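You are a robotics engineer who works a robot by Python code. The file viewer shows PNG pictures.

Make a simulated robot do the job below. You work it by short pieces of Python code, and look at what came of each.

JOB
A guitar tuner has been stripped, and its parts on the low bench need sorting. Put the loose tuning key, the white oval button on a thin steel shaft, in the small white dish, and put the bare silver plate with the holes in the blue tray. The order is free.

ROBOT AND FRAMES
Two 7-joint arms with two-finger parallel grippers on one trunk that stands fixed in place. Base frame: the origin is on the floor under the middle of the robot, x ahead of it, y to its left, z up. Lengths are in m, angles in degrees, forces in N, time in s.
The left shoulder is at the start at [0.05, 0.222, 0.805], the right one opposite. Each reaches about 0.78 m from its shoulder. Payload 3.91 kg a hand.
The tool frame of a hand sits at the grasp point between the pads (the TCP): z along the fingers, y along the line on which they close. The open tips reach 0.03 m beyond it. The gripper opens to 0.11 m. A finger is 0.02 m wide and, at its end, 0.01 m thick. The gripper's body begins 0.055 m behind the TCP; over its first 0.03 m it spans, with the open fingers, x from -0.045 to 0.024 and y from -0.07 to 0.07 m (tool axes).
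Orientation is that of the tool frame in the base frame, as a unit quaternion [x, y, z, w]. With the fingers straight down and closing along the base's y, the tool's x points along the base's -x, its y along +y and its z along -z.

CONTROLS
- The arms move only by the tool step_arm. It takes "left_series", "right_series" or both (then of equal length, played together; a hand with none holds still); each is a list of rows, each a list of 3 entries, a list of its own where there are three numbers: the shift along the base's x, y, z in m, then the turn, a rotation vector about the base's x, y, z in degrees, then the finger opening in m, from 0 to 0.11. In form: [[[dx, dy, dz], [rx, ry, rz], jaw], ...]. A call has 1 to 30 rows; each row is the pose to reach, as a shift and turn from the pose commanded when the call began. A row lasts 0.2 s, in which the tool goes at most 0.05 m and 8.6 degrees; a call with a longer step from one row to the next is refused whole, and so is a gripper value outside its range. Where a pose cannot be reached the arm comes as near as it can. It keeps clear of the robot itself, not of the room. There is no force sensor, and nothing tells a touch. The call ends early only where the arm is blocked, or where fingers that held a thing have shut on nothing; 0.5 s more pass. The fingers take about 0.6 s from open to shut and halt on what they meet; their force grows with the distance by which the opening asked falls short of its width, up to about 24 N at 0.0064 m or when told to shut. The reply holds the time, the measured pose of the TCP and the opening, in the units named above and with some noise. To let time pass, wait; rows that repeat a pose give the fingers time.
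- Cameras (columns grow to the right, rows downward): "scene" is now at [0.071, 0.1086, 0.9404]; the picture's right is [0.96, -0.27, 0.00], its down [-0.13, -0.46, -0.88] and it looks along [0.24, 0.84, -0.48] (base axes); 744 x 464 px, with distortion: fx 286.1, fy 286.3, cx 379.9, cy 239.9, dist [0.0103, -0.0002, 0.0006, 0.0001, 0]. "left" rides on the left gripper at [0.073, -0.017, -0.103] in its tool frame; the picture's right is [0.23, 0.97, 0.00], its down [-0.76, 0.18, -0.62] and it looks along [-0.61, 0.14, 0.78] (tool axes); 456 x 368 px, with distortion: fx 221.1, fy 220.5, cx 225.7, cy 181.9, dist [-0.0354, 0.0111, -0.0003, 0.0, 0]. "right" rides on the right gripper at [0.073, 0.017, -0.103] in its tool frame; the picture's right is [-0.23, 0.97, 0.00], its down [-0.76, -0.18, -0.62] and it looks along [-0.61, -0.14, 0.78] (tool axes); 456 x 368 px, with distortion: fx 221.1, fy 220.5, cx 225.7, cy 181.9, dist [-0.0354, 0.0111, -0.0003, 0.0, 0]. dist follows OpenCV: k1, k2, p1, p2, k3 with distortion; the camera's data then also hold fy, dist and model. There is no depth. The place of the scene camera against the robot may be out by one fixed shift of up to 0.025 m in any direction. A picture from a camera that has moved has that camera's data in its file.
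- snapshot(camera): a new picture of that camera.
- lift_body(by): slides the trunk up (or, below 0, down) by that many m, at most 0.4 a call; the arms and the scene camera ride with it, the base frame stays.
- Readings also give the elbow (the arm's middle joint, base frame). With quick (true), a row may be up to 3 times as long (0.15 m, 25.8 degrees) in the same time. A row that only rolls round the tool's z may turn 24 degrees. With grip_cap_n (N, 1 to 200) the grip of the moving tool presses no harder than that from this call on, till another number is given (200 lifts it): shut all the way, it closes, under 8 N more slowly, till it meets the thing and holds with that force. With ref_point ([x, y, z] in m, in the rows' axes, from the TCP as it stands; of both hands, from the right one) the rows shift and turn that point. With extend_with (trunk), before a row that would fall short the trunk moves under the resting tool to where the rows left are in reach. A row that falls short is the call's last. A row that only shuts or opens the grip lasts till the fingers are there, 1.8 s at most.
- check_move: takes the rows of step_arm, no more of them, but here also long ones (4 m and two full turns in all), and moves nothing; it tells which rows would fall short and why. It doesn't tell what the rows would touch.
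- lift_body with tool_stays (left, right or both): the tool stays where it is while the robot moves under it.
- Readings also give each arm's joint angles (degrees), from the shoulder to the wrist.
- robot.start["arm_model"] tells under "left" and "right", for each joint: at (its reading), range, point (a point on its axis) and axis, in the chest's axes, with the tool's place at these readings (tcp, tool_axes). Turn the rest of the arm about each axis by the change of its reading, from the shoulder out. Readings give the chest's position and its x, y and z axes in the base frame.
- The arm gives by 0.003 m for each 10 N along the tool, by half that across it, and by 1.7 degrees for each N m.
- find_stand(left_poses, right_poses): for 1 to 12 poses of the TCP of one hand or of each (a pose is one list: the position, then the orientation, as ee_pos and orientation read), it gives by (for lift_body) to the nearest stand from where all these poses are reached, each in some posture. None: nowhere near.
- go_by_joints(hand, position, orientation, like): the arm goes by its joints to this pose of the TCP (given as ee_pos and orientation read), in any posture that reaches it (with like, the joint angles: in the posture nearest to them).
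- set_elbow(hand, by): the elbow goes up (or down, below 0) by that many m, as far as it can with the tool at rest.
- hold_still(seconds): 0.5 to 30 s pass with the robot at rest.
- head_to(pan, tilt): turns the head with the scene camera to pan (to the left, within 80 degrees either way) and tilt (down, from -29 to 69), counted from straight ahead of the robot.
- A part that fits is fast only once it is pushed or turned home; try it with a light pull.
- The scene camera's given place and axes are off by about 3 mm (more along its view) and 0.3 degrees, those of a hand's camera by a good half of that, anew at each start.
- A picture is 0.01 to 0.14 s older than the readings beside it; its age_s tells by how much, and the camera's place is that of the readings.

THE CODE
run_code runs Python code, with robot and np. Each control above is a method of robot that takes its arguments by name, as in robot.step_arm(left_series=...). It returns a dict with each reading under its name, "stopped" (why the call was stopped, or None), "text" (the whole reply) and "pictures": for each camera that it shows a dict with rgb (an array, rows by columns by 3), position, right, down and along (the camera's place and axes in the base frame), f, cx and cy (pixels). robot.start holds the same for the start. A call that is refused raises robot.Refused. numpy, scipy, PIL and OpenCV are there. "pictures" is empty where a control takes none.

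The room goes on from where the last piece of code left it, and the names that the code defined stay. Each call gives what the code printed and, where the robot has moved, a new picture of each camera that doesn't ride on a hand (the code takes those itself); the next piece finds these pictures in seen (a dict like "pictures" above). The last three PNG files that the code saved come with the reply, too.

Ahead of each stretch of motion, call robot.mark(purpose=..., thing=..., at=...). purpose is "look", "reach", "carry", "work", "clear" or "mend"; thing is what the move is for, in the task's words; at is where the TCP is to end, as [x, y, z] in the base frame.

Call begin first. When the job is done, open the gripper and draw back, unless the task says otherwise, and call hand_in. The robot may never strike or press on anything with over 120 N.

Request:
begin()

```text
The code runs in /workdir/runs/start0.
t: 0.0
left_ee_pos: [0.3131, 0.3246, 0.7724]
left_orientation: [0.0, 1.0, 0.0, 0.0]
left_finger_gap: 0.1099
left_joint angles: [104.6, 77.0, -72.1, 121.2, 111.0, -115.2, 49.5]
left_elbow: [0.1318, 0.5104, 0.8307]
right_ee_pos: [0.4657, 0.0167, 0.819]
right_orientation: [0.001, 1.0, 0.0, 0.001]
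right_finger_gap: 0.1103
right_joint angles: [107.4, 2.4, -74.7, 62.9, -81.0, 111.8, -115.4]
right_elbow: [0.3323, -0.2135, 0.8994]
trunk travel left (down, up): [-0.047, 0.436]
chest position: [0.0002, 0.0003, 0.8057]
chest axes: [[1.0, -0.0002, 0.0], [0.0002, 1.0, 0.0], [0.0, 0.0, 1.0]]
head pan, tilt: [74.1, 28.5]
at 0 s; pictures: scene
```

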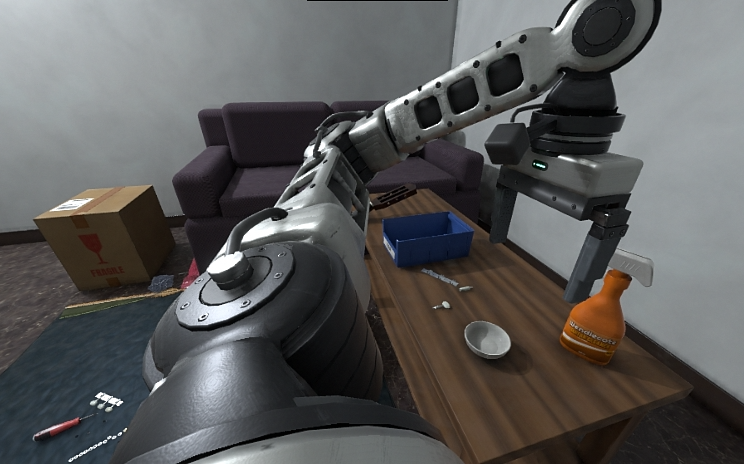

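```python
from PIL import Image
import cv2, json
print(robot.start.keys())
print(robot.start['arm_model'])
def save(p,name,scale=2,crop=None):
    im=Image.fromarray(p['rgb'])
    if crop: im=im.crop(crop)
    im=im.resize((int(im.width*scale),int(im.height*scale)),Image.LANCZOS)
    im.save(name)
r=robot.snapshot(camera='scene'); S0=r['pictures']['scene']
print({k:v for k,v in S0.items() if k!='rgb'})
r=robot.snapshot(camera='left'); L0=r['pictures']['left']
print({k:v for k,v in L0.items() if k!='rgb'})
r=robot.snapshot(camera='right'); R0=r['pictures']['right']
save(S0,'s0.png',4,(350,170,700,430))
save(L0,'l0.png',2)
save(R0,'r0.png',2)
```

```text
dict_keys(['stopped', 'text', 't', 'left_ee_pos', 'left_orientation', 'left_finger_gap', 'left_joint angles', 'left_elbow', 'right_ee_pos', 'right_orientation', 'right_finger_gap', 'right_joint angles', 'right_elbow', 'trunk travel left (down, up)', 'chest position', 'chest axes', 'head pan, tilt', 'pictures', 'arm_model'])
{'left': {'at': [104.61, 76.95, -72.09, 121.17, 110.96, -115.17, 49.48], 'range': [[-66.0, 170.0], [-23.0, 147.0], [-147.0, 147.0], [2.0, 144.0], [-164.0, 164.0], [-115.0, 115.0], [-172.0, 172.0]], 'point': [[0.05, 0.1578, 0.0], [0.05, 0.2222, 0.0], [0.0695, 0.3092, 0.0051], [0.1314, 0.5079, 0.0276], [0.1978, 0.4589, 0.0732], [0.313, 0.3242, 0.1565], [0.313, 0.3242, 0.1015]], 'axis': [[0.0, -1.0, 0.0], [-0.2522, 0.0, 0.9677], [-0.2185, -0.9742, -0.0569], [0.5299, -0.0694, -0.8452], [-0.5881, 0.688, -0.4253], [-0.7601, -0.6498, 0.0], [0.0, 0.0, 1.0]], 'slides': [False, False, False, False, False, False, False], 'tcp': [0.313, 0.3242, -0.0335], 'tool_axes': [[-1.0, 0.0, 0.0], [0.0, 1.0, 0.0], [0.0, 0.0, -1.0]]}, 'right': {'at': [107.38, 2.4, -74.73, 62.86, -80.98, 111.78, -115.37], 'range': [[-66.0, 170.0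], [-23.0, 147.0], [-147.0, 147.0], [2.0, 144.0], [-164.0, 164.0], [-115.0, 115.0], [-172.0, 172.0]], 'point': [[0.05, -0.1578, 0.0], [0.05, -0.2222, 0.0], [0.1351, -0.226, 0.0266], [0.333, -0.2154, 0.0941], [0.3871, -0.1476, 0.1311], [0.4653, 0.0166, 0.2037], [0.4652, 0.0166, 0.1487]], 'axis': [[0.0, -1.0, 0.0], [0.2987, 0.0, -0.9544], [0.9535, -0.0418, 0.2984], [-0.2986, -0.2632, 0.9174], [0.3991, 0.8387, 0.3706], [-0.903, 0.4296, 0.0002], [-0.0004, -0.0004, -1.0]], 'slides': [False, False, False, False, False, False, False], 'tcp': [0.4652, 0.0165, 0.0137], 'tool_axes': [[-1.0, 0.0013, 0.0004], [0.0013, 1.0, -0.0004], [-0.0004, -0.0004, -1.0]]}}
{'position': array([0.071 , 0.1086, 0.9404]), 'right': array([ 0.9616, -0.2743,  0.    ]), 'down': array([-0.131 , -0.4592, -0.8786]), 'along': array([ 0.241 ,  0.8449, -0.4775]), 'f': 286.1, 'cx': 379.9, 'cy': 239.9, 'fy': 286.3, 'dist': array([ 0.0103, -0.0002,  0.0006,  0.0001,  0.    ]), 'model': 'radial', 'age_s': 0.08}
{'position': array([0.2399, 0.3089, 0.8745]), 'right': array([-0.2264,  0.9741, -0.0013]), 'down': array([0.7617, 0.1779, 0.623 ]), 'along': array([ 0.607 ,  0.14  , -0.7823]), 'f': 221.1, 'cx': 225.7, 'cy': 181.9, 'fy': 220.5, 'dist': array([-0.0354,  0.0111, -0.0003,  0.    ,  0.    ]), 'model': 'radial', 'age_s': 0.094}
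at 0 s; pictures: s0.png, l0.png, r0.png
```

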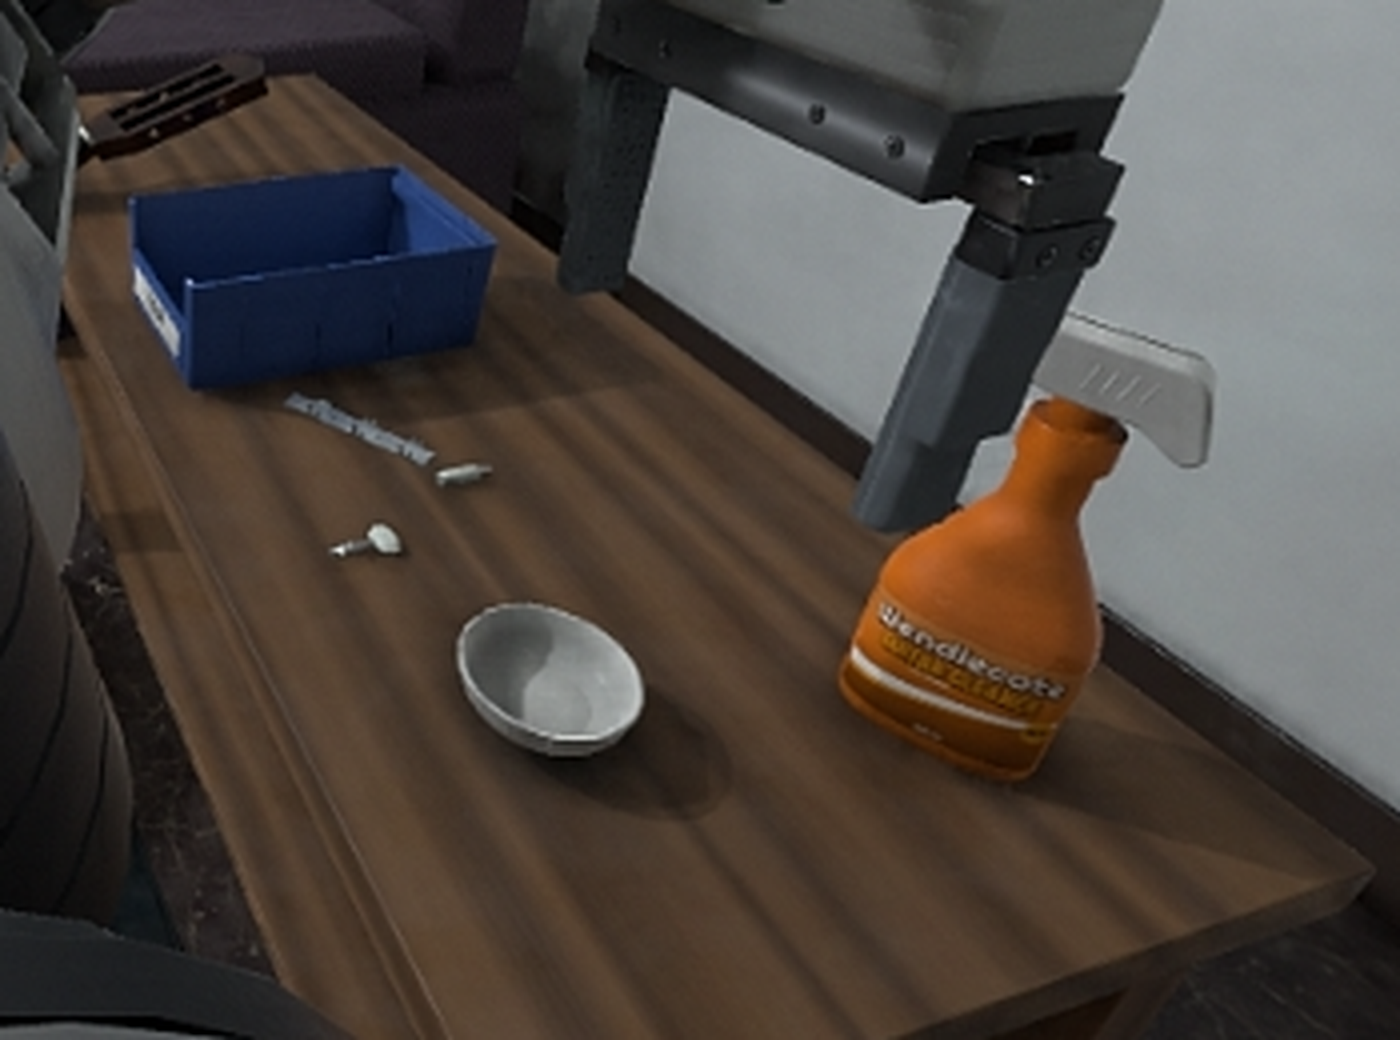

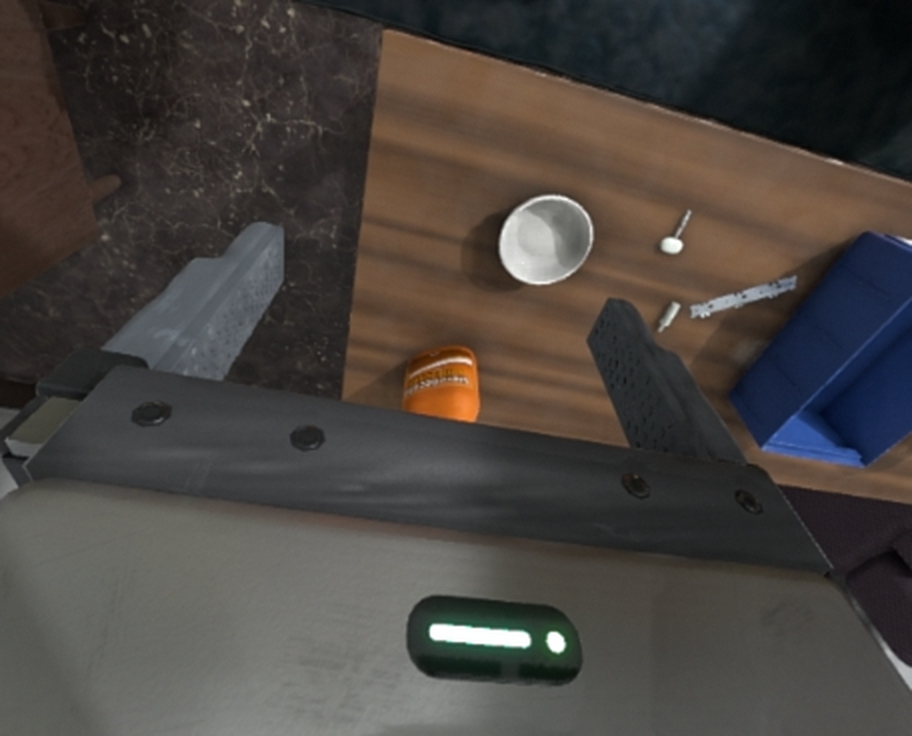

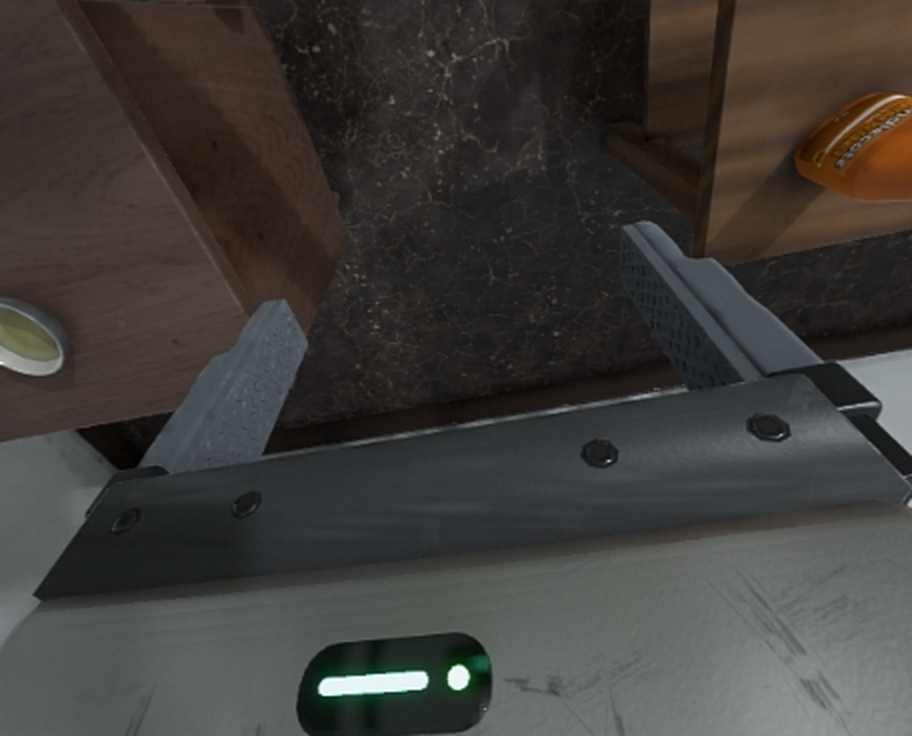

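```python
def avg(cam,n=6):
    ps=[robot.snapshot(camera=cam)['pictures'][cam] for _ in range(n)]
    p=dict(ps[-1]); p['rgb']=np.mean([q['rgb'].astype(float) for q in ps],0).round().astype(np.uint8)
    for k in ['position','right','down','along']: p[k]=np.mean([q[k] for q in ps],0)
    return p
S0=avg('scene'); L0=avg('left')
save(S0,'s0.png',12,(410,255,490,325))
save(L0,'l0.png',10,(315,95,410,175))
def ray(p,u,v):
    K=np.array([[p['f'],0,p['cx']],[0,p['fy'],p['cy']],[0,0,1]])
    x,y=cv2.undistortPoints(np.array([[[u,v]]],float),K,np.array(p['dist']))[0,0]
    d=x*p['right']+y*p['down']+p['along']; return np.array(p['position']),d/np.linalg.norm(d)
def proj(p,X):
    X=np.atleast_2d(X)-p['position']; Rm=np.array([p['right'],p['down'],p['along']])
    K=np.array([[p['f'],0,p['cx']],[0,p['fy'],p['cy']],[0,0,1]])
    return cv2.projectPoints((X@Rm.T).astype(float),np.zeros(3),np.zeros(3),K,np.array(p['dist']))[0][:,0]
def onz(p,u,v,z):
    o,d=ray(p,u,v); return o+d*(z-o[2])/d[2]
def tri(*obs):
    A=np.zeros((3,3));b=np.zeros(3);rs=[ray(*o) for o in obs]
    for o,d in rs:
        M=np.eye(3)-np.outer(d,d);A+=M;b+=M@o
    X=np.linalg.solve(A,b)
    return X,[round(float(np.linalg.norm(np.cross(X-o,d))),4) for o,d in rs]
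np.set_printoptions(precision=4,suppress=True)
print(tri((S0,445.7,304.5),(L0,335.5,122)))
print(tri((S0,433.5,307),(L0,344,105)))
print(tri((S0,422,269.5),(L0,397,141)))
print(tri((S0,457.5,284),(L0,346,156)))
print(tri((S0,487.3,337.5),(L0,272.5,119.5)))
```

```text
(array([0.3427, 0.5275, 0.52  ]), [0.0041, 0.0041])
(array([0.3126, 0.525 , 0.522 ]), [0.0044, 0.0044])
(array([0.3484, 0.6628, 0.518 ]), [0.0075, 0.0075])
(array([0.395 , 0.574 , 0.5307]), [0.0034, 0.0034])
(array([0.3602, 0.4132, 0.5372]), [0.0001, 0.0001])
at 0 s; pictures: s0.png, l0.png
```

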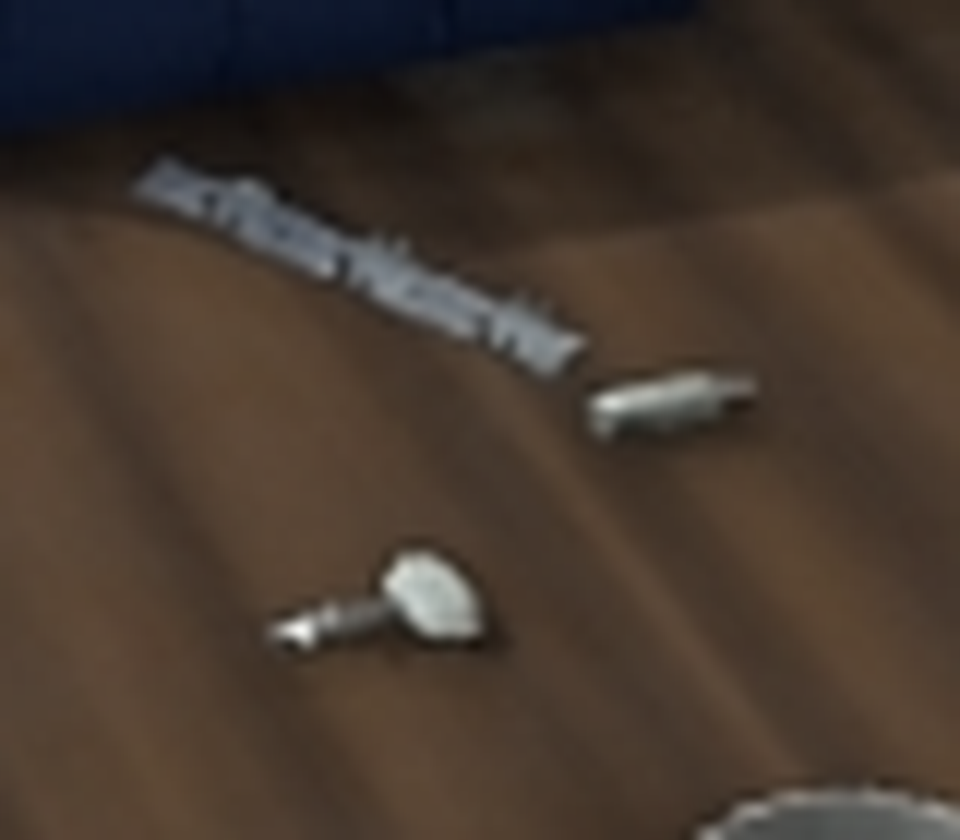

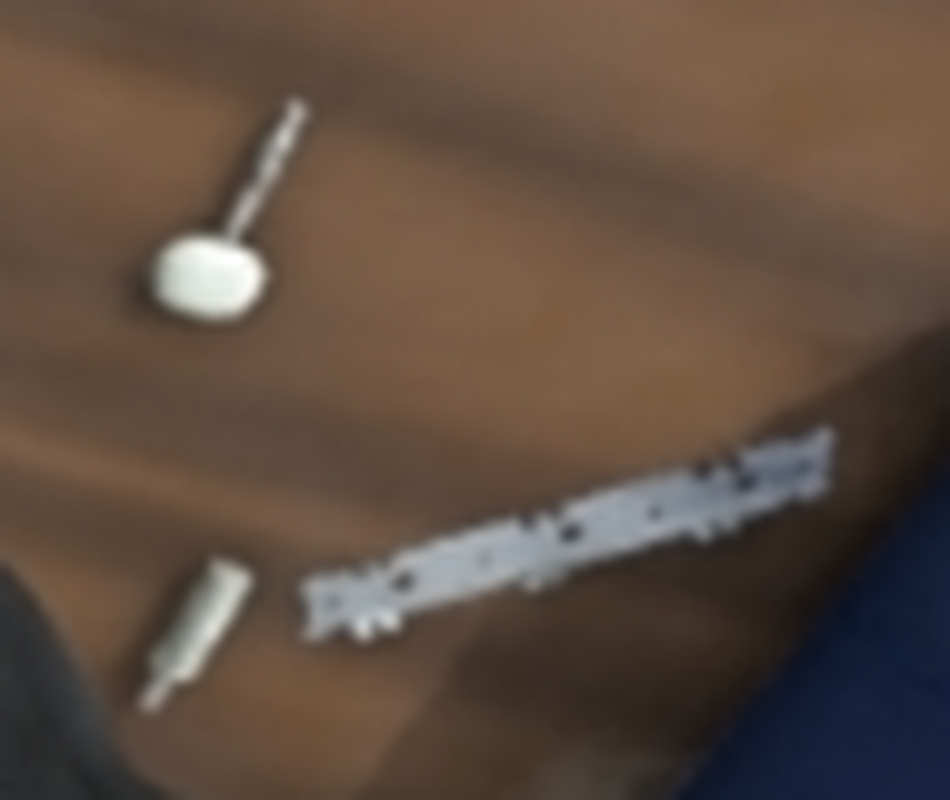

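```python
R0=avg('right')
def bright(p,g=0.6):
    q=dict(p); q['rgb']=(255*(p['rgb']/255.)**g).astype(np.uint8); return q
save(bright(L0),'l0.png',3)
save(bright(R0),'r0.png',3)
save(bright(S0),'s0.png',2)
```

```text
at 0 s; pictures: l0.png, r0.png, s0.png
```

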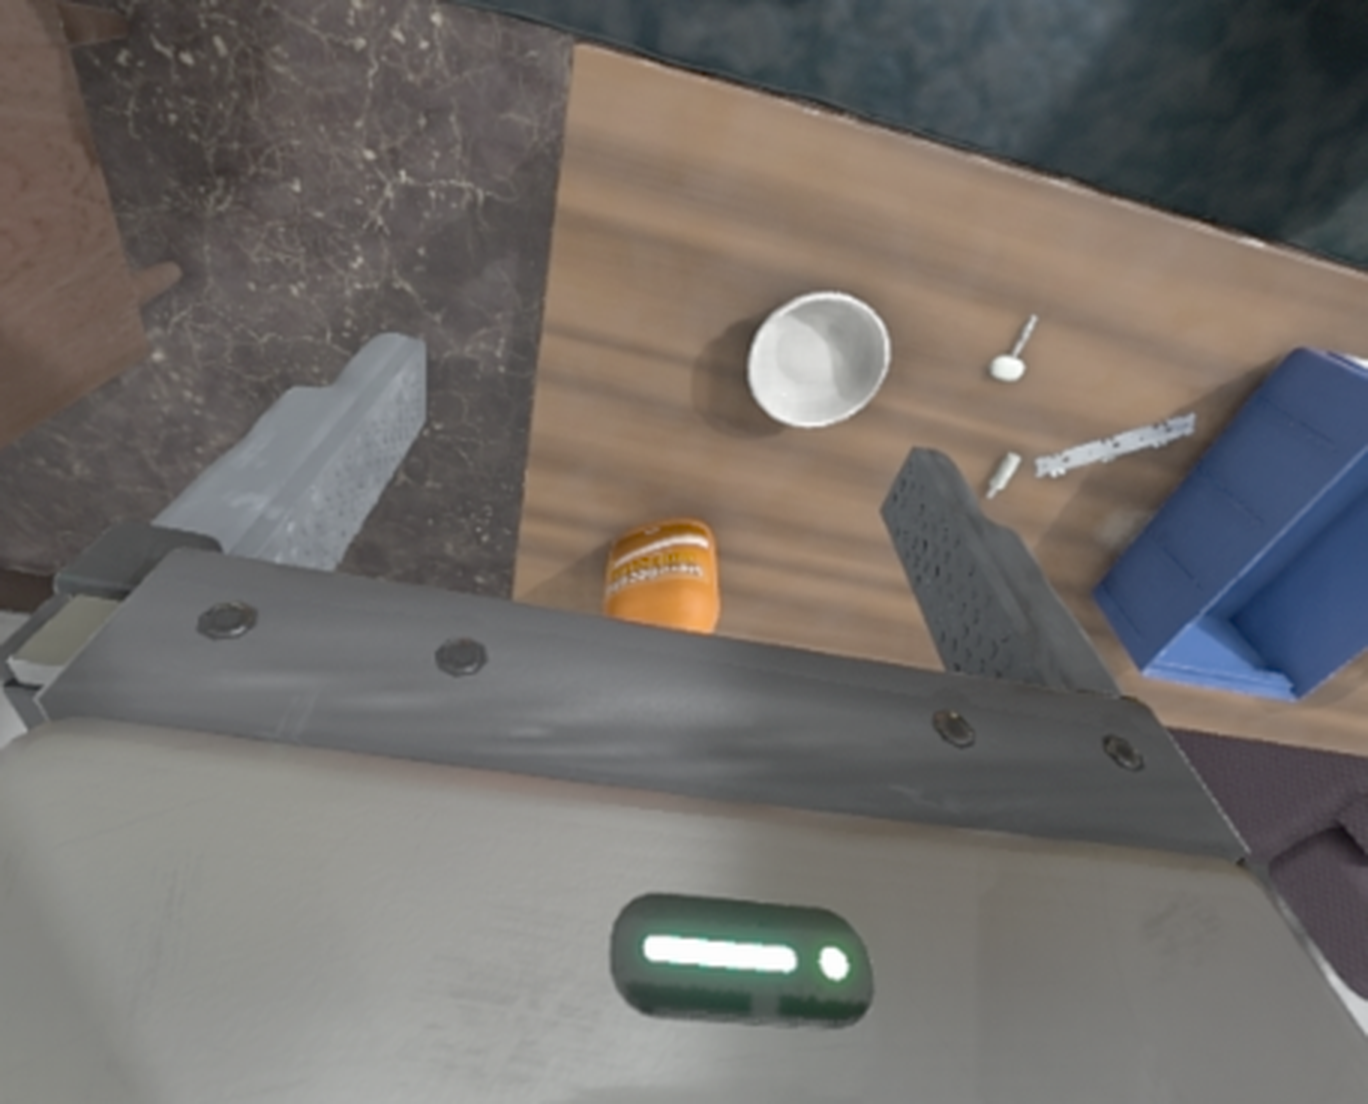

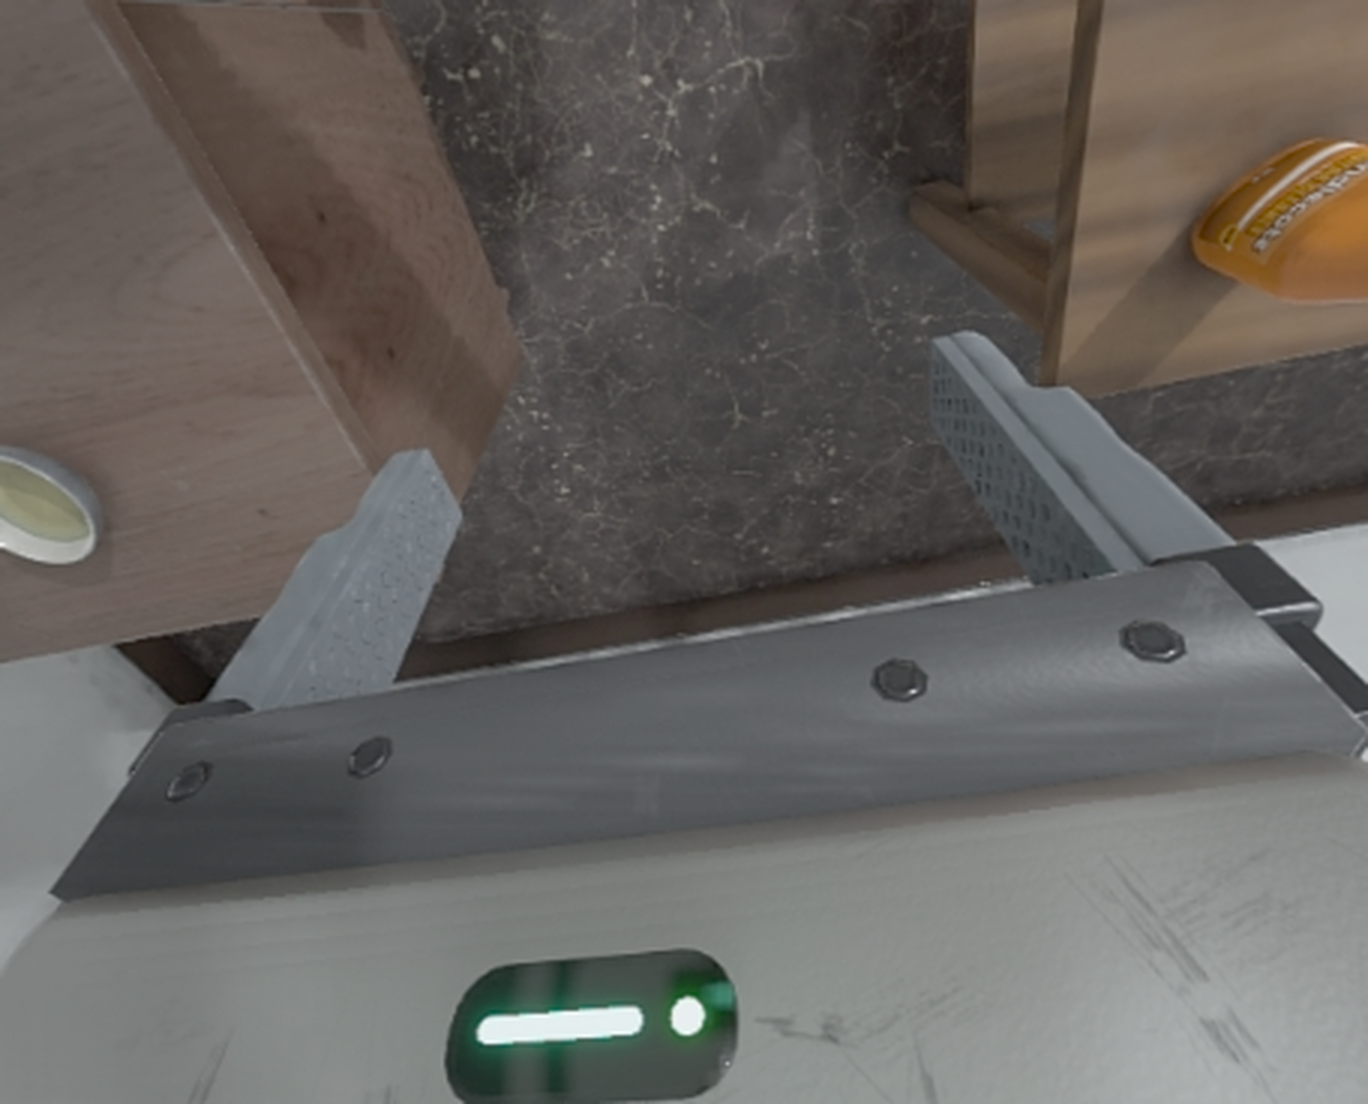

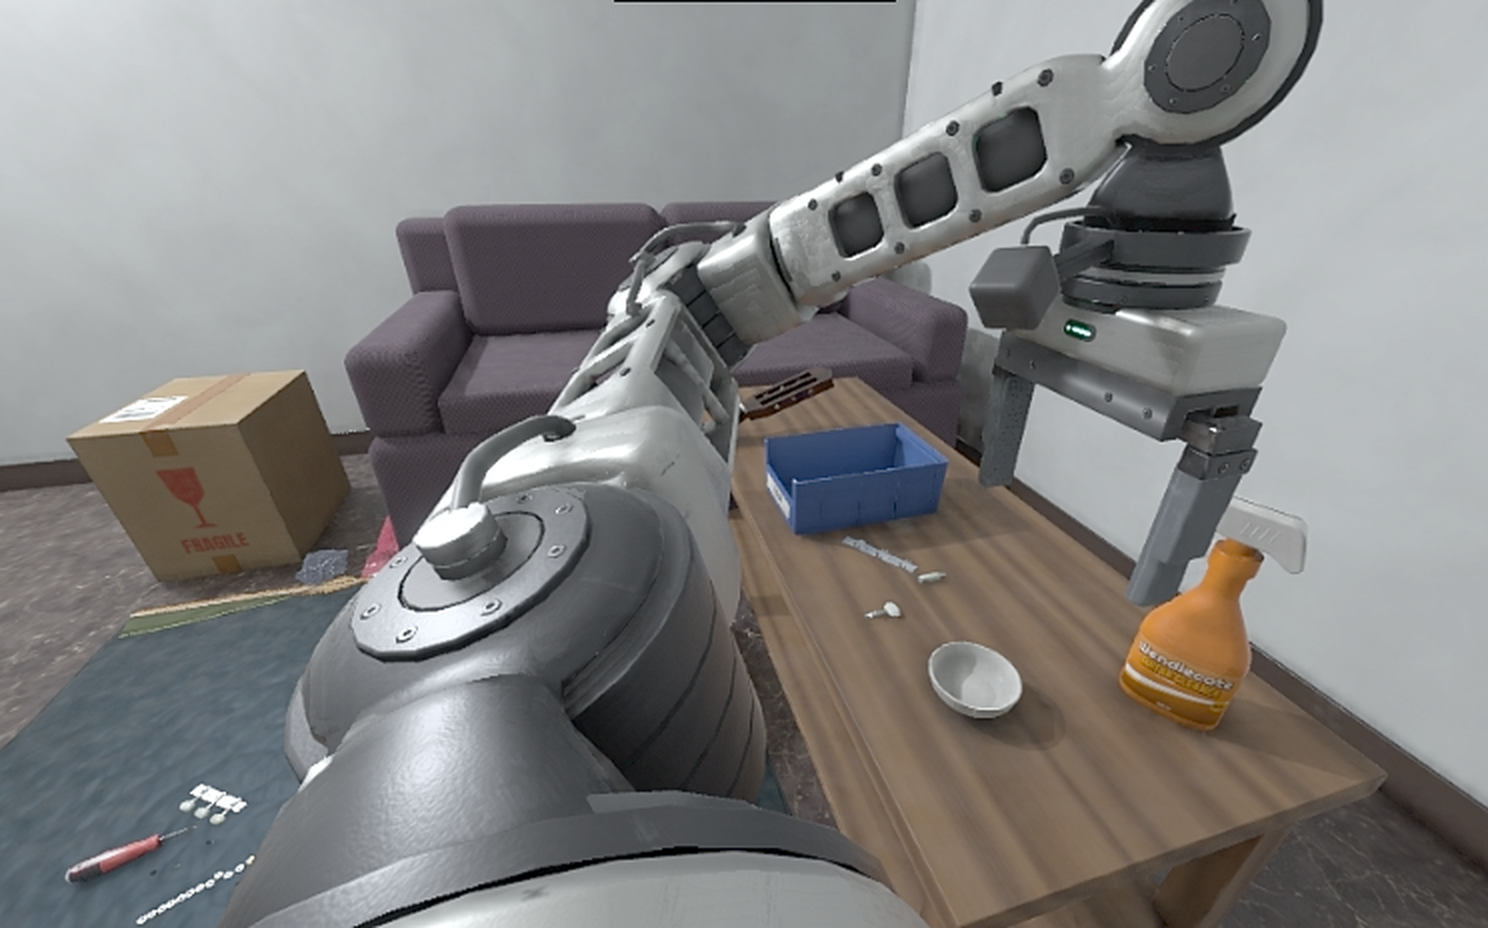

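```python
def px(u,v,s,o=(0,0)): return ((u+.5)/s-.5+o[0],(v+.5)/s-.5+o[1])
for z in [0.48,0.49,0.50,0.51,0.52,0.53]:
    print(z,'L',onz(L0,*px(574,45,3),z)[:2],onz(L0,*px(513,595,3),z)[:2],'R',onz(R0,*px(1103,3,3),z)[:2],onz(R0,*px(1058,380,3),z)[:2],'S',onz(S0,*px(1385,772,2),z)[:2],onz(S0,*px(958,926,2),z)[:2])
    print('   far L',onz(L0,*px(1170,728,3),z)[:2],onz(L0,*px(1365,757,3),z)[:2],'R',onz(R0,*px(1090,397,3),z)[:2],onz(R0,*px(1365,347,3),z)[:2],'S',onz(S0,*px(857,377,2),z)[:2], 'nearL',onz(L0,*px(1365,272,3),z)[:2])
```

```text
0.48 L [0.2572 0.2612] [0.6252 0.2607] R [0.4312 0.2513] [0.6479 0.2516] S [0.6778 0.269 ] [0.258  0.2666]
   far L [0.66   0.9084] [0.6584 1.1491] R [0.6671 0.2763] [0.6703 0.4615] S [0.6873 1.3805] nearL [0.2554 0.7228]
0.49 L [0.2568 0.2624] [0.6155 0.2619] R [0.4303 0.2464] [0.6421 0.2467] S [0.6646 0.2655] [0.254  0.2632]
   far L [0.6494 0.8932] [0.6478 1.1278] R [0.6609 0.2707] [0.664  0.4518] S [0.6739 1.3529] nearL [0.255  0.7123]
0.5 L [0.2564 0.2636] [0.6057 0.2631] R [0.4294 0.2414] [0.6363 0.2417] S [0.6514 0.262 ] [0.2499 0.2598]
   far L [0.6387 0.878 ] [0.6372 1.1065] R [0.6547 0.2652] [0.6577 0.4421] S [0.6605 1.3253] nearL [0.2546 0.7018]
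0.51 L [0.2559 0.2648] [0.5959 0.2643] R [0.4285 0.2365] [0.6305 0.2367] S [0.6383 0.2586] [0.2458 0.2563]
   far L [0.6281 0.8628] [0.6266 1.0852] R [0.6484 0.2597] [0.6514 0.4324] S [0.6471 1.2977] nearL [0.2542 0.6913]
0.52 L [0.2555 0.266 ] [0.5862 0.2656] R [0.4277 0.2315] [0.6248 0.2318] S [0.6251 0.2551] [0.2418 0.2529]
   far L [0.6174 0.8476] [0.616  1.0639] R [0.6422 0.2542] [0.6451 0.4227] S [0.6337 1.27  ] nearL [0.2538 0.6808]
0.53 L [0.255  0.2672] [0.5764 0.2668] R [0.4268 0.2265] [0.619  0.2268] S [0.6119 0.2516] [0.2377 0.2495]
   far L [0.6068 0.8324] [0.6054 1.0426] R [0.636  0.2487] [0.6388 0.4129] S [0.6204 1.2424] nearL [0.2534 0.6704]
at 0 s; pictures: none, as the robot has not moved
```

```python
from scipy.optimize import least_squares
so=(410,255); lo=(315,95)
pairs={'button':(px(432,597,12,so),px(209,278,10,lo),.005),
'shaft':(px(270,632,12,so),px(300,100,10,lo),.002),
'pl_far':(px(150,173,12,so),px(828,462,10,lo),.001),
'pl_near':(px(568,360,12,so),px(306,609,10,lo),.001),
'roll_a':(px(592,415,12,so),px(235,565,10,lo),.005),
'roll_b':(px(757,385,12,so),px(145,712,10,lo),.005),
'corner':(px(958,926,2),px(574,45,3),0),
'trayb':(px(937,513,2),px(1095,595,3),0),
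}
for z in [0.464,0.48,0.5]:
    def res(s):
        q=dict(S0); q['position']=S0['position']+s
        return np.concatenate([proj(q,onz(L0,*l,z+h))[0]-np.array(a) for a,l,h in pairs.values()])
    f=least_squares(res,np.zeros(3)); print(z,f.x,np.linalg.norm(f.x),f.fun.round(1))
    for k,(a,l,h) in pairs.items(): print('  ',k,onz(L0,*l,z+h),onz(S0,*a,z+h))
```

```text
0.464 [ 0.0025 -0.005  -0.023 ] 0.023686398537538008 [ 0.2 -0.4 -0.3  0.5  0.3  0.3  0.1 -0.   0.2  0.3  0.2  0.1  0.1 -0.1
 -0.9 -0.9]
   button [0.3615 0.5557 0.469 ] [0.3727 0.5829 0.469 ]
   shaft [0.3266 0.5559 0.466 ] [0.3383 0.5854 0.466 ]
   pl_far [0.3685 0.7071 0.465 ] [0.3808 0.7445 0.465 ]
   pl_near [0.4265 0.619  0.465 ] [0.4417 0.6501 0.465 ]
   roll_a [0.4184 0.595  0.469 ] [0.4338 0.6266 0.469 ]
   roll_b [0.4572 0.5954 0.469 ] [0.4742 0.6262 0.469 ]
   corner [0.2579 0.2592 0.464 ] [0.2645 0.2721 0.464 ]
   trayb [0.5292 0.7396 0.464 ] [0.5497 0.7715 0.464 ]
0.48 [ 0.009   0.003  -0.0246] 0.026390773809763467 [ 0.2 -0.4 -0.3  0.5  0.3  0.3  0.1 -0.   0.2  0.3  0.2  0.1  0.1 -0.1
 -0.9 -0.9]
   button [0.3567 0.546  0.485 ] [0.3625 0.5668 0.485 ]
   shaft [0.3232 0.5462 0.482 ] [0.3293 0.5693 0.482 ]
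   pl_far [0.3635 0.6915 0.481 ] [0.3704 0.7231 0.481 ]
   pl_near [0.4192 0.6069 0.481 ] [0.4292 0.6319 0.481 ]
   roll_a [0.4114 0.5837 0.485 ] [0.4215 0.6091 0.485 ]
   roll_b [0.4487 0.5841 0.485 ] [0.4605 0.6086 0.485 ]
   corner [0.2572 0.2612 0.48  ] [0.258  0.2666 0.48  ]
   trayb [0.5179 0.7228 0.48  ] [0.5336 0.7493 0.48  ]
0.5 [ 0.0171  0.0129 -0.0266] 0.034210138694721615 [ 0.2 -0.4 -0.3  0.5  0.3  0.3  0.1 -0.   0.2  0.3  0.2  0.1  0.1 -0.
 -0.9 -0.8]
   button [0.3507 0.5338 0.505 ] [0.3497 0.5467 0.505 ]
   shaft [0.319  0.5341 0.502 ] [0.318  0.5492 0.502 ]
   pl_far [0.3572 0.672  0.501 ] [0.3574 0.6964 0.501 ]
   pl_near [0.4101 0.5917 0.501 ] [0.4136 0.6091 0.501 ]
   roll_a [0.4026 0.5696 0.505 ] [0.4061 0.5871 0.505 ]
   roll_b [0.4379 0.57   0.505 ] [0.4434 0.5866 0.505 ]
   corner [0.2564 0.2636 0.5   ] [0.2499 0.2598 0.5   ]
   trayb [0.5038 0.7019 0.5   ] [0.5135 0.7214 0.5   ]
at 0 s; pictures: none, as the robot has not moved
```

```python
ZB=0.464
SH=np.array([0.0025,-0.005,-0.023])
def fix(p):
    q=dict(p); q['position']=np.array(p['position'])+SH; return q
S0f=fix(S0)
save(bright(S0),'s0.png',10,(372,200,485,275))
save(bright(L0),'l0.png',8,(350,105,456,240))
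o=(350,170)
print('tray top near-far', tri((S0f,*px(495,243,4,o)),(L0,*px(1143,671,3))))
print('tray top far-far', tri((S0f,*px(398,167,4,o)),(L0,*px(1295,699,3))))
for n,(u,v) in dict(a=(190,283),b=(131,201),c=(398,167),d=(495,243)).items():
    print(n,onz(S0f,*px(u,v,4,o),0.545))
print(onz(S0f,*px(190,390,4,o),ZB),onz(S0f,*px(473,345,4,o),ZB))
# dish rim
for z in [0.485,0.495,0.505]:
    a=np.array([onz(L0,*px(u,v,3),z) for u,v in [(748,365),(890,352),(830,292),(808,428)]])
    b=np.array([onz(S0f,*px(u,v,4,o),z) for u,v in [(457,652),(645,692),(520,603),(580,743)]])
    for c in (a,b):
        f=least_squares(lambda x:np.linalg.norm(c[:,:2]-x[:2],axis=1)-x[2],[.37,.42,.04]); print(z,f.x)
print('bottle base',onz(S0f,*px(840,695,4,o),ZB),onz(S0f,*px(1030,778,4,o),ZB))
from scipy.spatial.transform import Rotation as Rot
Q0=Rot.from_quat([0,1,0,0])
def quat(yaw): return (Rot.from_euler('z',yaw,degrees=True)*Q0).as_quat().tolist()
poses=[[.3615,.5557,.495]+quat(0),[.375,.43,.52]+quat(0),[.3975,.663,.494]+quat(-56.6),[.43,.81,.62]+quat(-90),[.43,.81,.51]+quat(-90)]
print(robot.find_stand(left_poses=poses))
```

```text
tray top near-far (array([0.5226, 0.7231, 0.5573]), [0.0004, 0.0004])
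tray top far-far (array([0.5281, 0.8716, 0.5531]), [0.0013, 0.0013])
a [0.3057 0.7471 0.545 ]
b [0.3049 0.8865 0.545 ]
c [0.5381 0.8908 0.545 ]
d [0.5381 0.7439 0.545 ]
[0.305  0.7378 0.464 ] [0.5292 0.7367 0.464 ]
0.485 [0.3819 0.4304 0.0439]
0.485 [0.3839 0.4324 0.0435]
0.495 [0.3783 0.4273 0.0427]
0.495 [0.3768 0.4248 0.0424]
0.505 [0.3746 0.4241 0.0416]
0.505 [0.3696 0.4172 0.0414]
bottle base [0.5278 0.3945 0.464 ] [0.5729 0.3325 0.464 ]
{'stopped': None, 'text': 'by: None', 'by': None, 'pictures': {}}
at 0 s; pictures: scene, s0.png, l0.png
```

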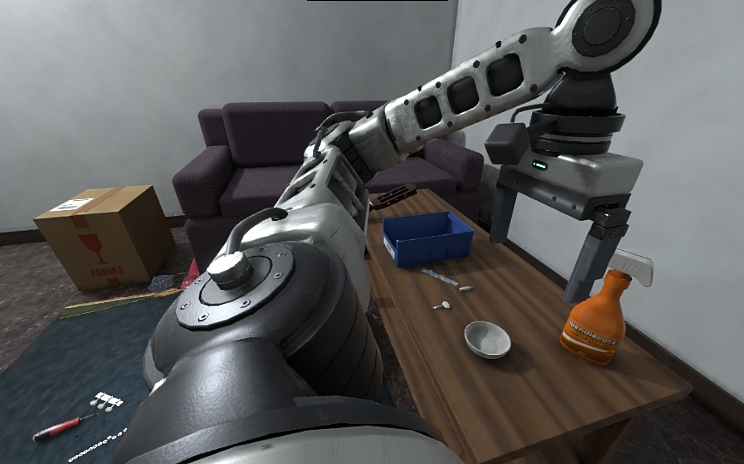

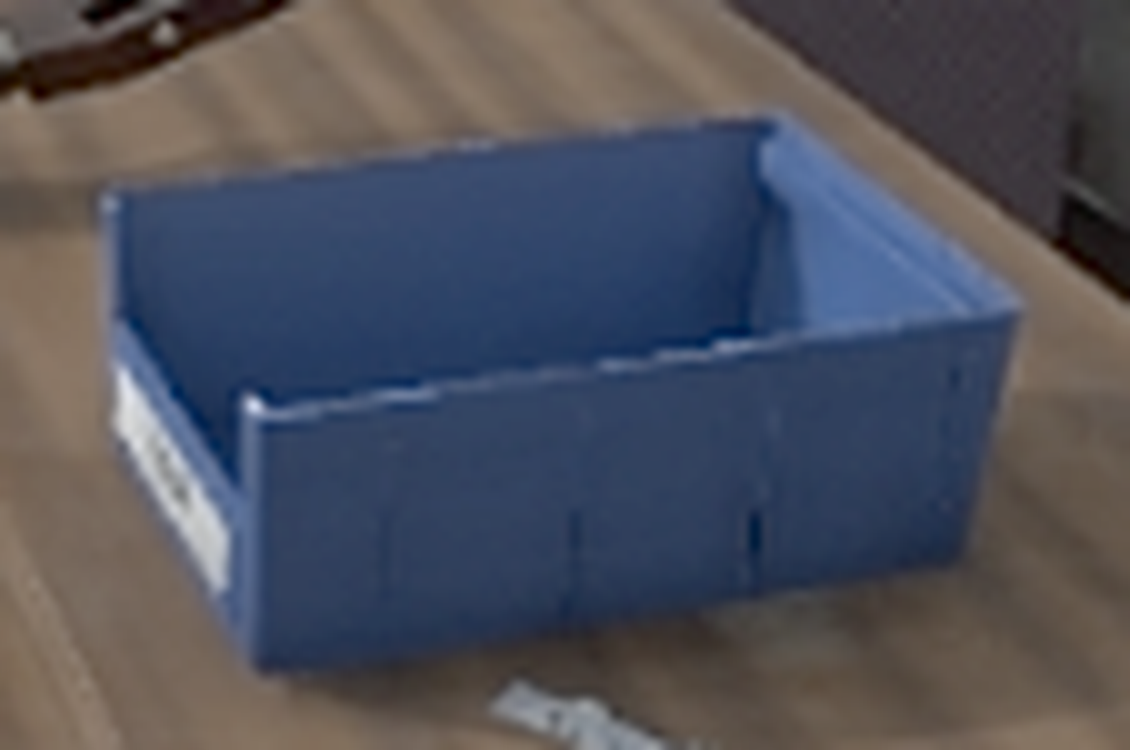

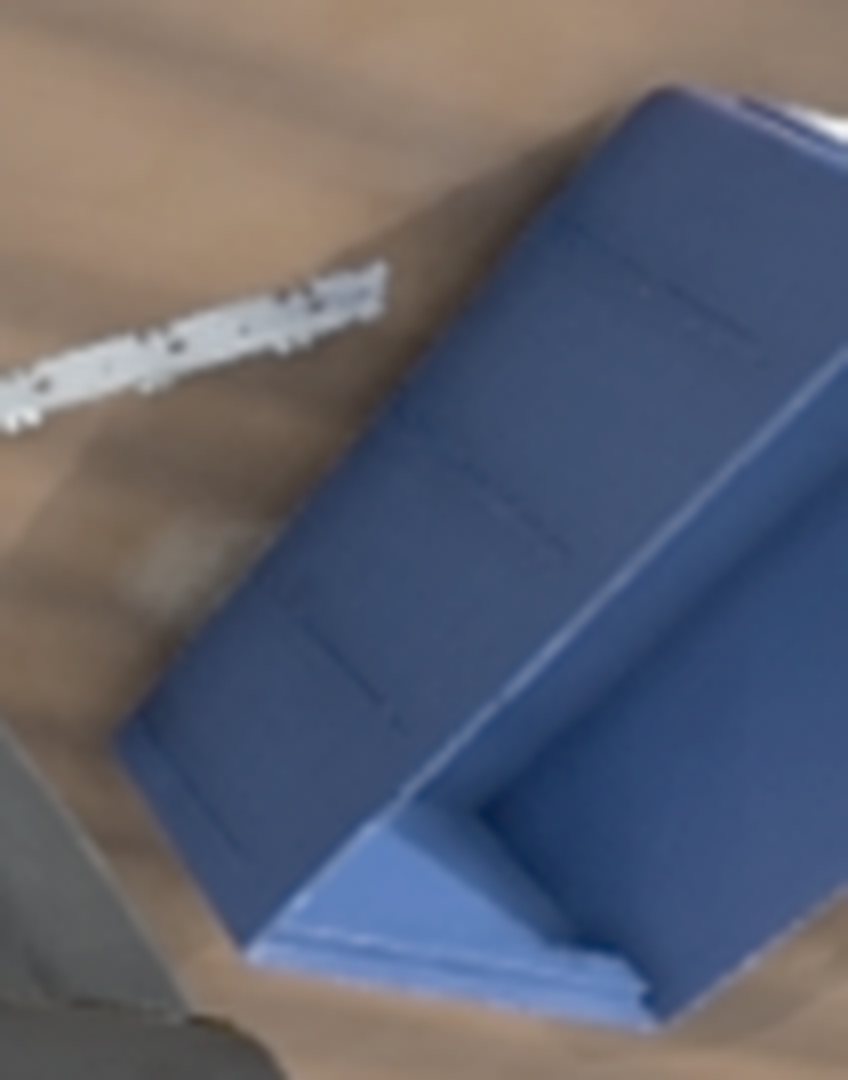

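```python
from scipy.spatial.transform import Slerp
from scipy.interpolate import CubicSpline, PchipInterpolator
cmd={'p':np.array([0.313,0.3245,0.7722]),'R':Q0,'j':0.11}
def mkrows(way,vmax=0.042,wmax=7.0,nmin=3):
    """way: list of (pos,Rot,jaw); smooth path from the commanded pose"""
    P=np.array([cmd['p']]+[w[0] for w in way],float); Rs=[cmd['R']]+[w[1] for w in way]; J=np.array([cmd['j']]+[w[2] for w in way])
    V=np.array([(r*cmd['R'].inv()).as_rotvec(degrees=True) for r in Rs])
    d=[max(np.linalg.norm(P[i+1]-P[i])/vmax,np.degrees((Rs[i+1]*Rs[i].inv()).magnitude())/wmax,1e-3) for i in range(len(way))]
    s=np.r_[0,np.cumsum(d)]
    f=PchipInterpolator(s,np.c_[P-P[0],V,J])
    for n in range(max(nmin,int(s[-1])),31):
        t=np.arange(0,n+1)/n; e=0.45*t+0.55*(3*t*t-2*t**3)
        Y=f(e*s[-1]); rr=Rot.from_rotvec(Y[:,3:6],degrees=True)
        if np.linalg.norm(np.diff(Y[:,:3],axis=0),axis=1).max()<=vmax*1.15 and np.degrees((rr[1:]*rr[:-1].inv()).magnitude()).max()<=wmax*1.2: break
    return [[y[:3].tolist(),y[3:6].tolist(),float(np.clip(y[6],0,.11))] for y in Y[1:]]
def show(r):
    print(r['stopped'],{k:r[k] for k in ['t','left_ee_pos','left_orientation','left_finger_gap','left_joint angles','left_elbow','chest position'] if k in r})
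def go(way,vmax=0.042,wmax=7.0,nmin=3,**kw):
    rows=mkrows(way,vmax,wmax,nmin)
    r=robot.step_arm(left_series=rows,**kw)
    cmd.update(p=np.array(way[-1][0],float),R=way[-1][1],j=way[-1][2]); show(r)
    if r['stopped']: print(r['text'])
    return r
way=[([.345,.49,.68],Q0,.07),([.3605,.5557,.555],Q0,.05)]
c=robot.check_move(left_series=mkrows(way)); print(c['text'])
```

```text
every row is in reach
at 0 s; pictures: scene
```

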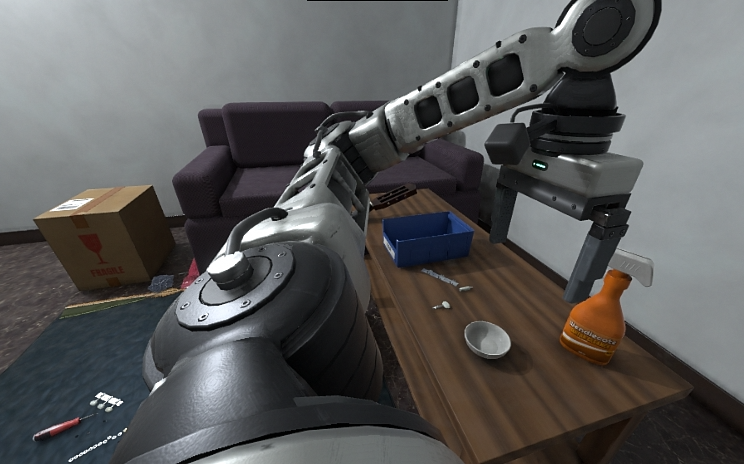

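```python
robot.mark(purpose='reach',thing='loose tuning key',at=[0.3605,0.5557,0.496])
r=go(way)
L1=avg('left'); S1=fix(avg('scene'))
save(bright(L1,.8),'l1.png',3)
print(proj(L1,[[.3615,.5557,.469],[.3266,.5559,.466],[.3685,.7071,.465],[.4265,.619,.465]])*3)
```

```text
None {'t': 2.3, 'left_ee_pos': [0.3602, 0.5549, 0.5518], 'left_orientation': [0.002, 1.0, 0.001, 0.001], 'left_finger_gap': 0.0499, 'left_joint angles': [76.5, 88.1, -87.8, 85.0, 90.5, -78.7, -3.3], 'left_elbow': [0.0753, 0.519, 0.7977], 'chest position': [0.0002, 0.0003, 0.8057]}
[[ 674.5141  348.8879]
 [ 704.4959  222.1606]
 [1103.5925  461.8438]
 [ 801.9824  546.1768]]
at 2 s; pictures: scene, l1.png
```

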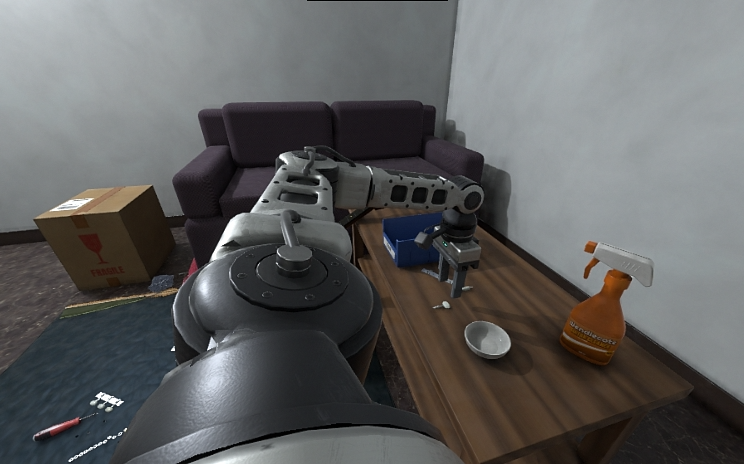

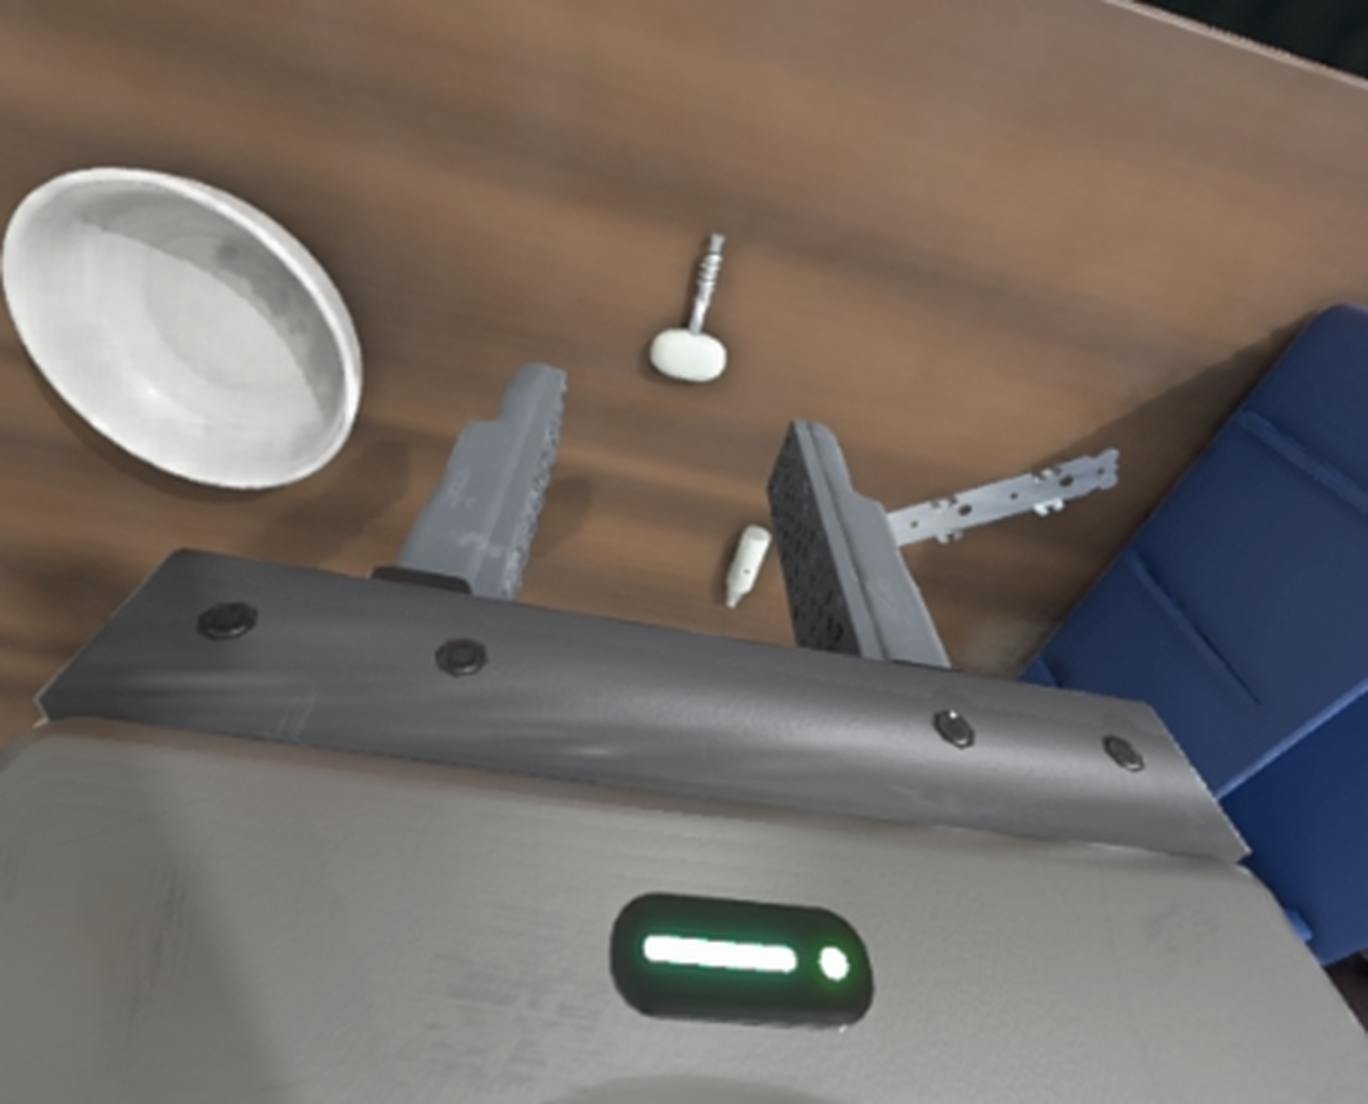

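```python
print(L1['position'],L0['position'])
r=robot.snapshot(camera='left'); print(r['text'])
print('button',tri((L0,*pairs['button'][1]),(L1,*px(688,354,3))))
print('shaft',tri((L0,*pairs['shaft'][1]),(L1,*px(717,235,3))))
print('plfar',tri((L0,*pairs['pl_far'][1]),(L1,*px(1118,468,3))))
print('holemid',tri((L0,*px(570,532,10,lo)),(L1,*px(965,510,3))))
print('holefar',tri((L0,*px(745,484,10,lo)),(L1,*px(1066,481,3))))
print('rollb',tri((L0,*pairs['roll_b'][1]),(L1,*px(730,606,3))))
def toolcam(p):
    q=dict(p); Rm=cmd['R'].as_matrix()
    return q
def overlay(p,pts,name,scale,crop=None,g=.8,lines=()):
    im=Image.fromarray(bright(p,g)['rgb']); o=(0,0)
    if crop: im=im.crop(crop); o=crop[:2]
    im=np.array(im.resize((int(im.width*scale),int(im.height*scale)),Image.LANCZOS))
    f=lambda X:((proj(p,np.array(X,float))-o+.5)*scale-.5).round().astype(int)
    if len(pts):
        for u in f(pts): cv2.circle(im,tuple(int(a) for a in u),3,(255,0,0),-1)
    for l in lines:
        l=np.array(l); L=np.concatenate([np.linspace(l[i],l[i+1],10) for i in range(len(l)-1)])
        cv2.polylines(im,[f(L).astype(np.int32)],False,(0,255,0),1)
    Image.fromarray(im).save(name)
tp=np.array([0.3602,0.5549,0.5518]); Rm=Rot.from_quat([0.002,1,0.001,0.001])
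pts=[tp+Rm.apply([x,y,.03]) for x in(-.01,.01) for y in (-.035,-.025,.025,.035)]
overlay(L1,pts,'l1.png',8,(140,65,310,215))
overlay(S1,pts,'s1.png',10,(400,215,500,320))
tp0=np.array([0.3131,0.3246,0.7724])
pts0=[tp0+Q0.apply([x,y,.03]) for x in(-.01,.01) for y in (-.065,-.055,.055,.065)]
box=lambda z:[tp0+Q0.apply([x,y,z]) for x,y in [(-.045,-.07),(.024,-.07),(.024,.07),(-.045,.07),(-.045,-.07)]]
overlay(S0f,pts0,'s0.png',5,(470,70,690,320),lines=[box(-.055),box(-.085)])
```

```text
[0.2874 0.539  0.6565] [0.2399 0.3089 0.8745]
taken
button (array([0.3641, 0.5602, 0.4619]), [0.0005, 0.0005])
shaft (array([0.3292, 0.5604, 0.4587]), [0.0011, 0.0011])
plfar (array([0.3743, 0.7239, 0.4503]), [0.0019, 0.0019])
holemid (array([0.4012, 0.6745, 0.4554]), [0.0019, 0.0019])
holefar (array([0.3818, 0.7052, 0.4544]), [0.0017, 0.0017])
rollb (array([0.4611, 0.6002, 0.4639]), [0.0013, 0.0013])
at 2 s; pictures: l1.png, s1.png, s0.png
```

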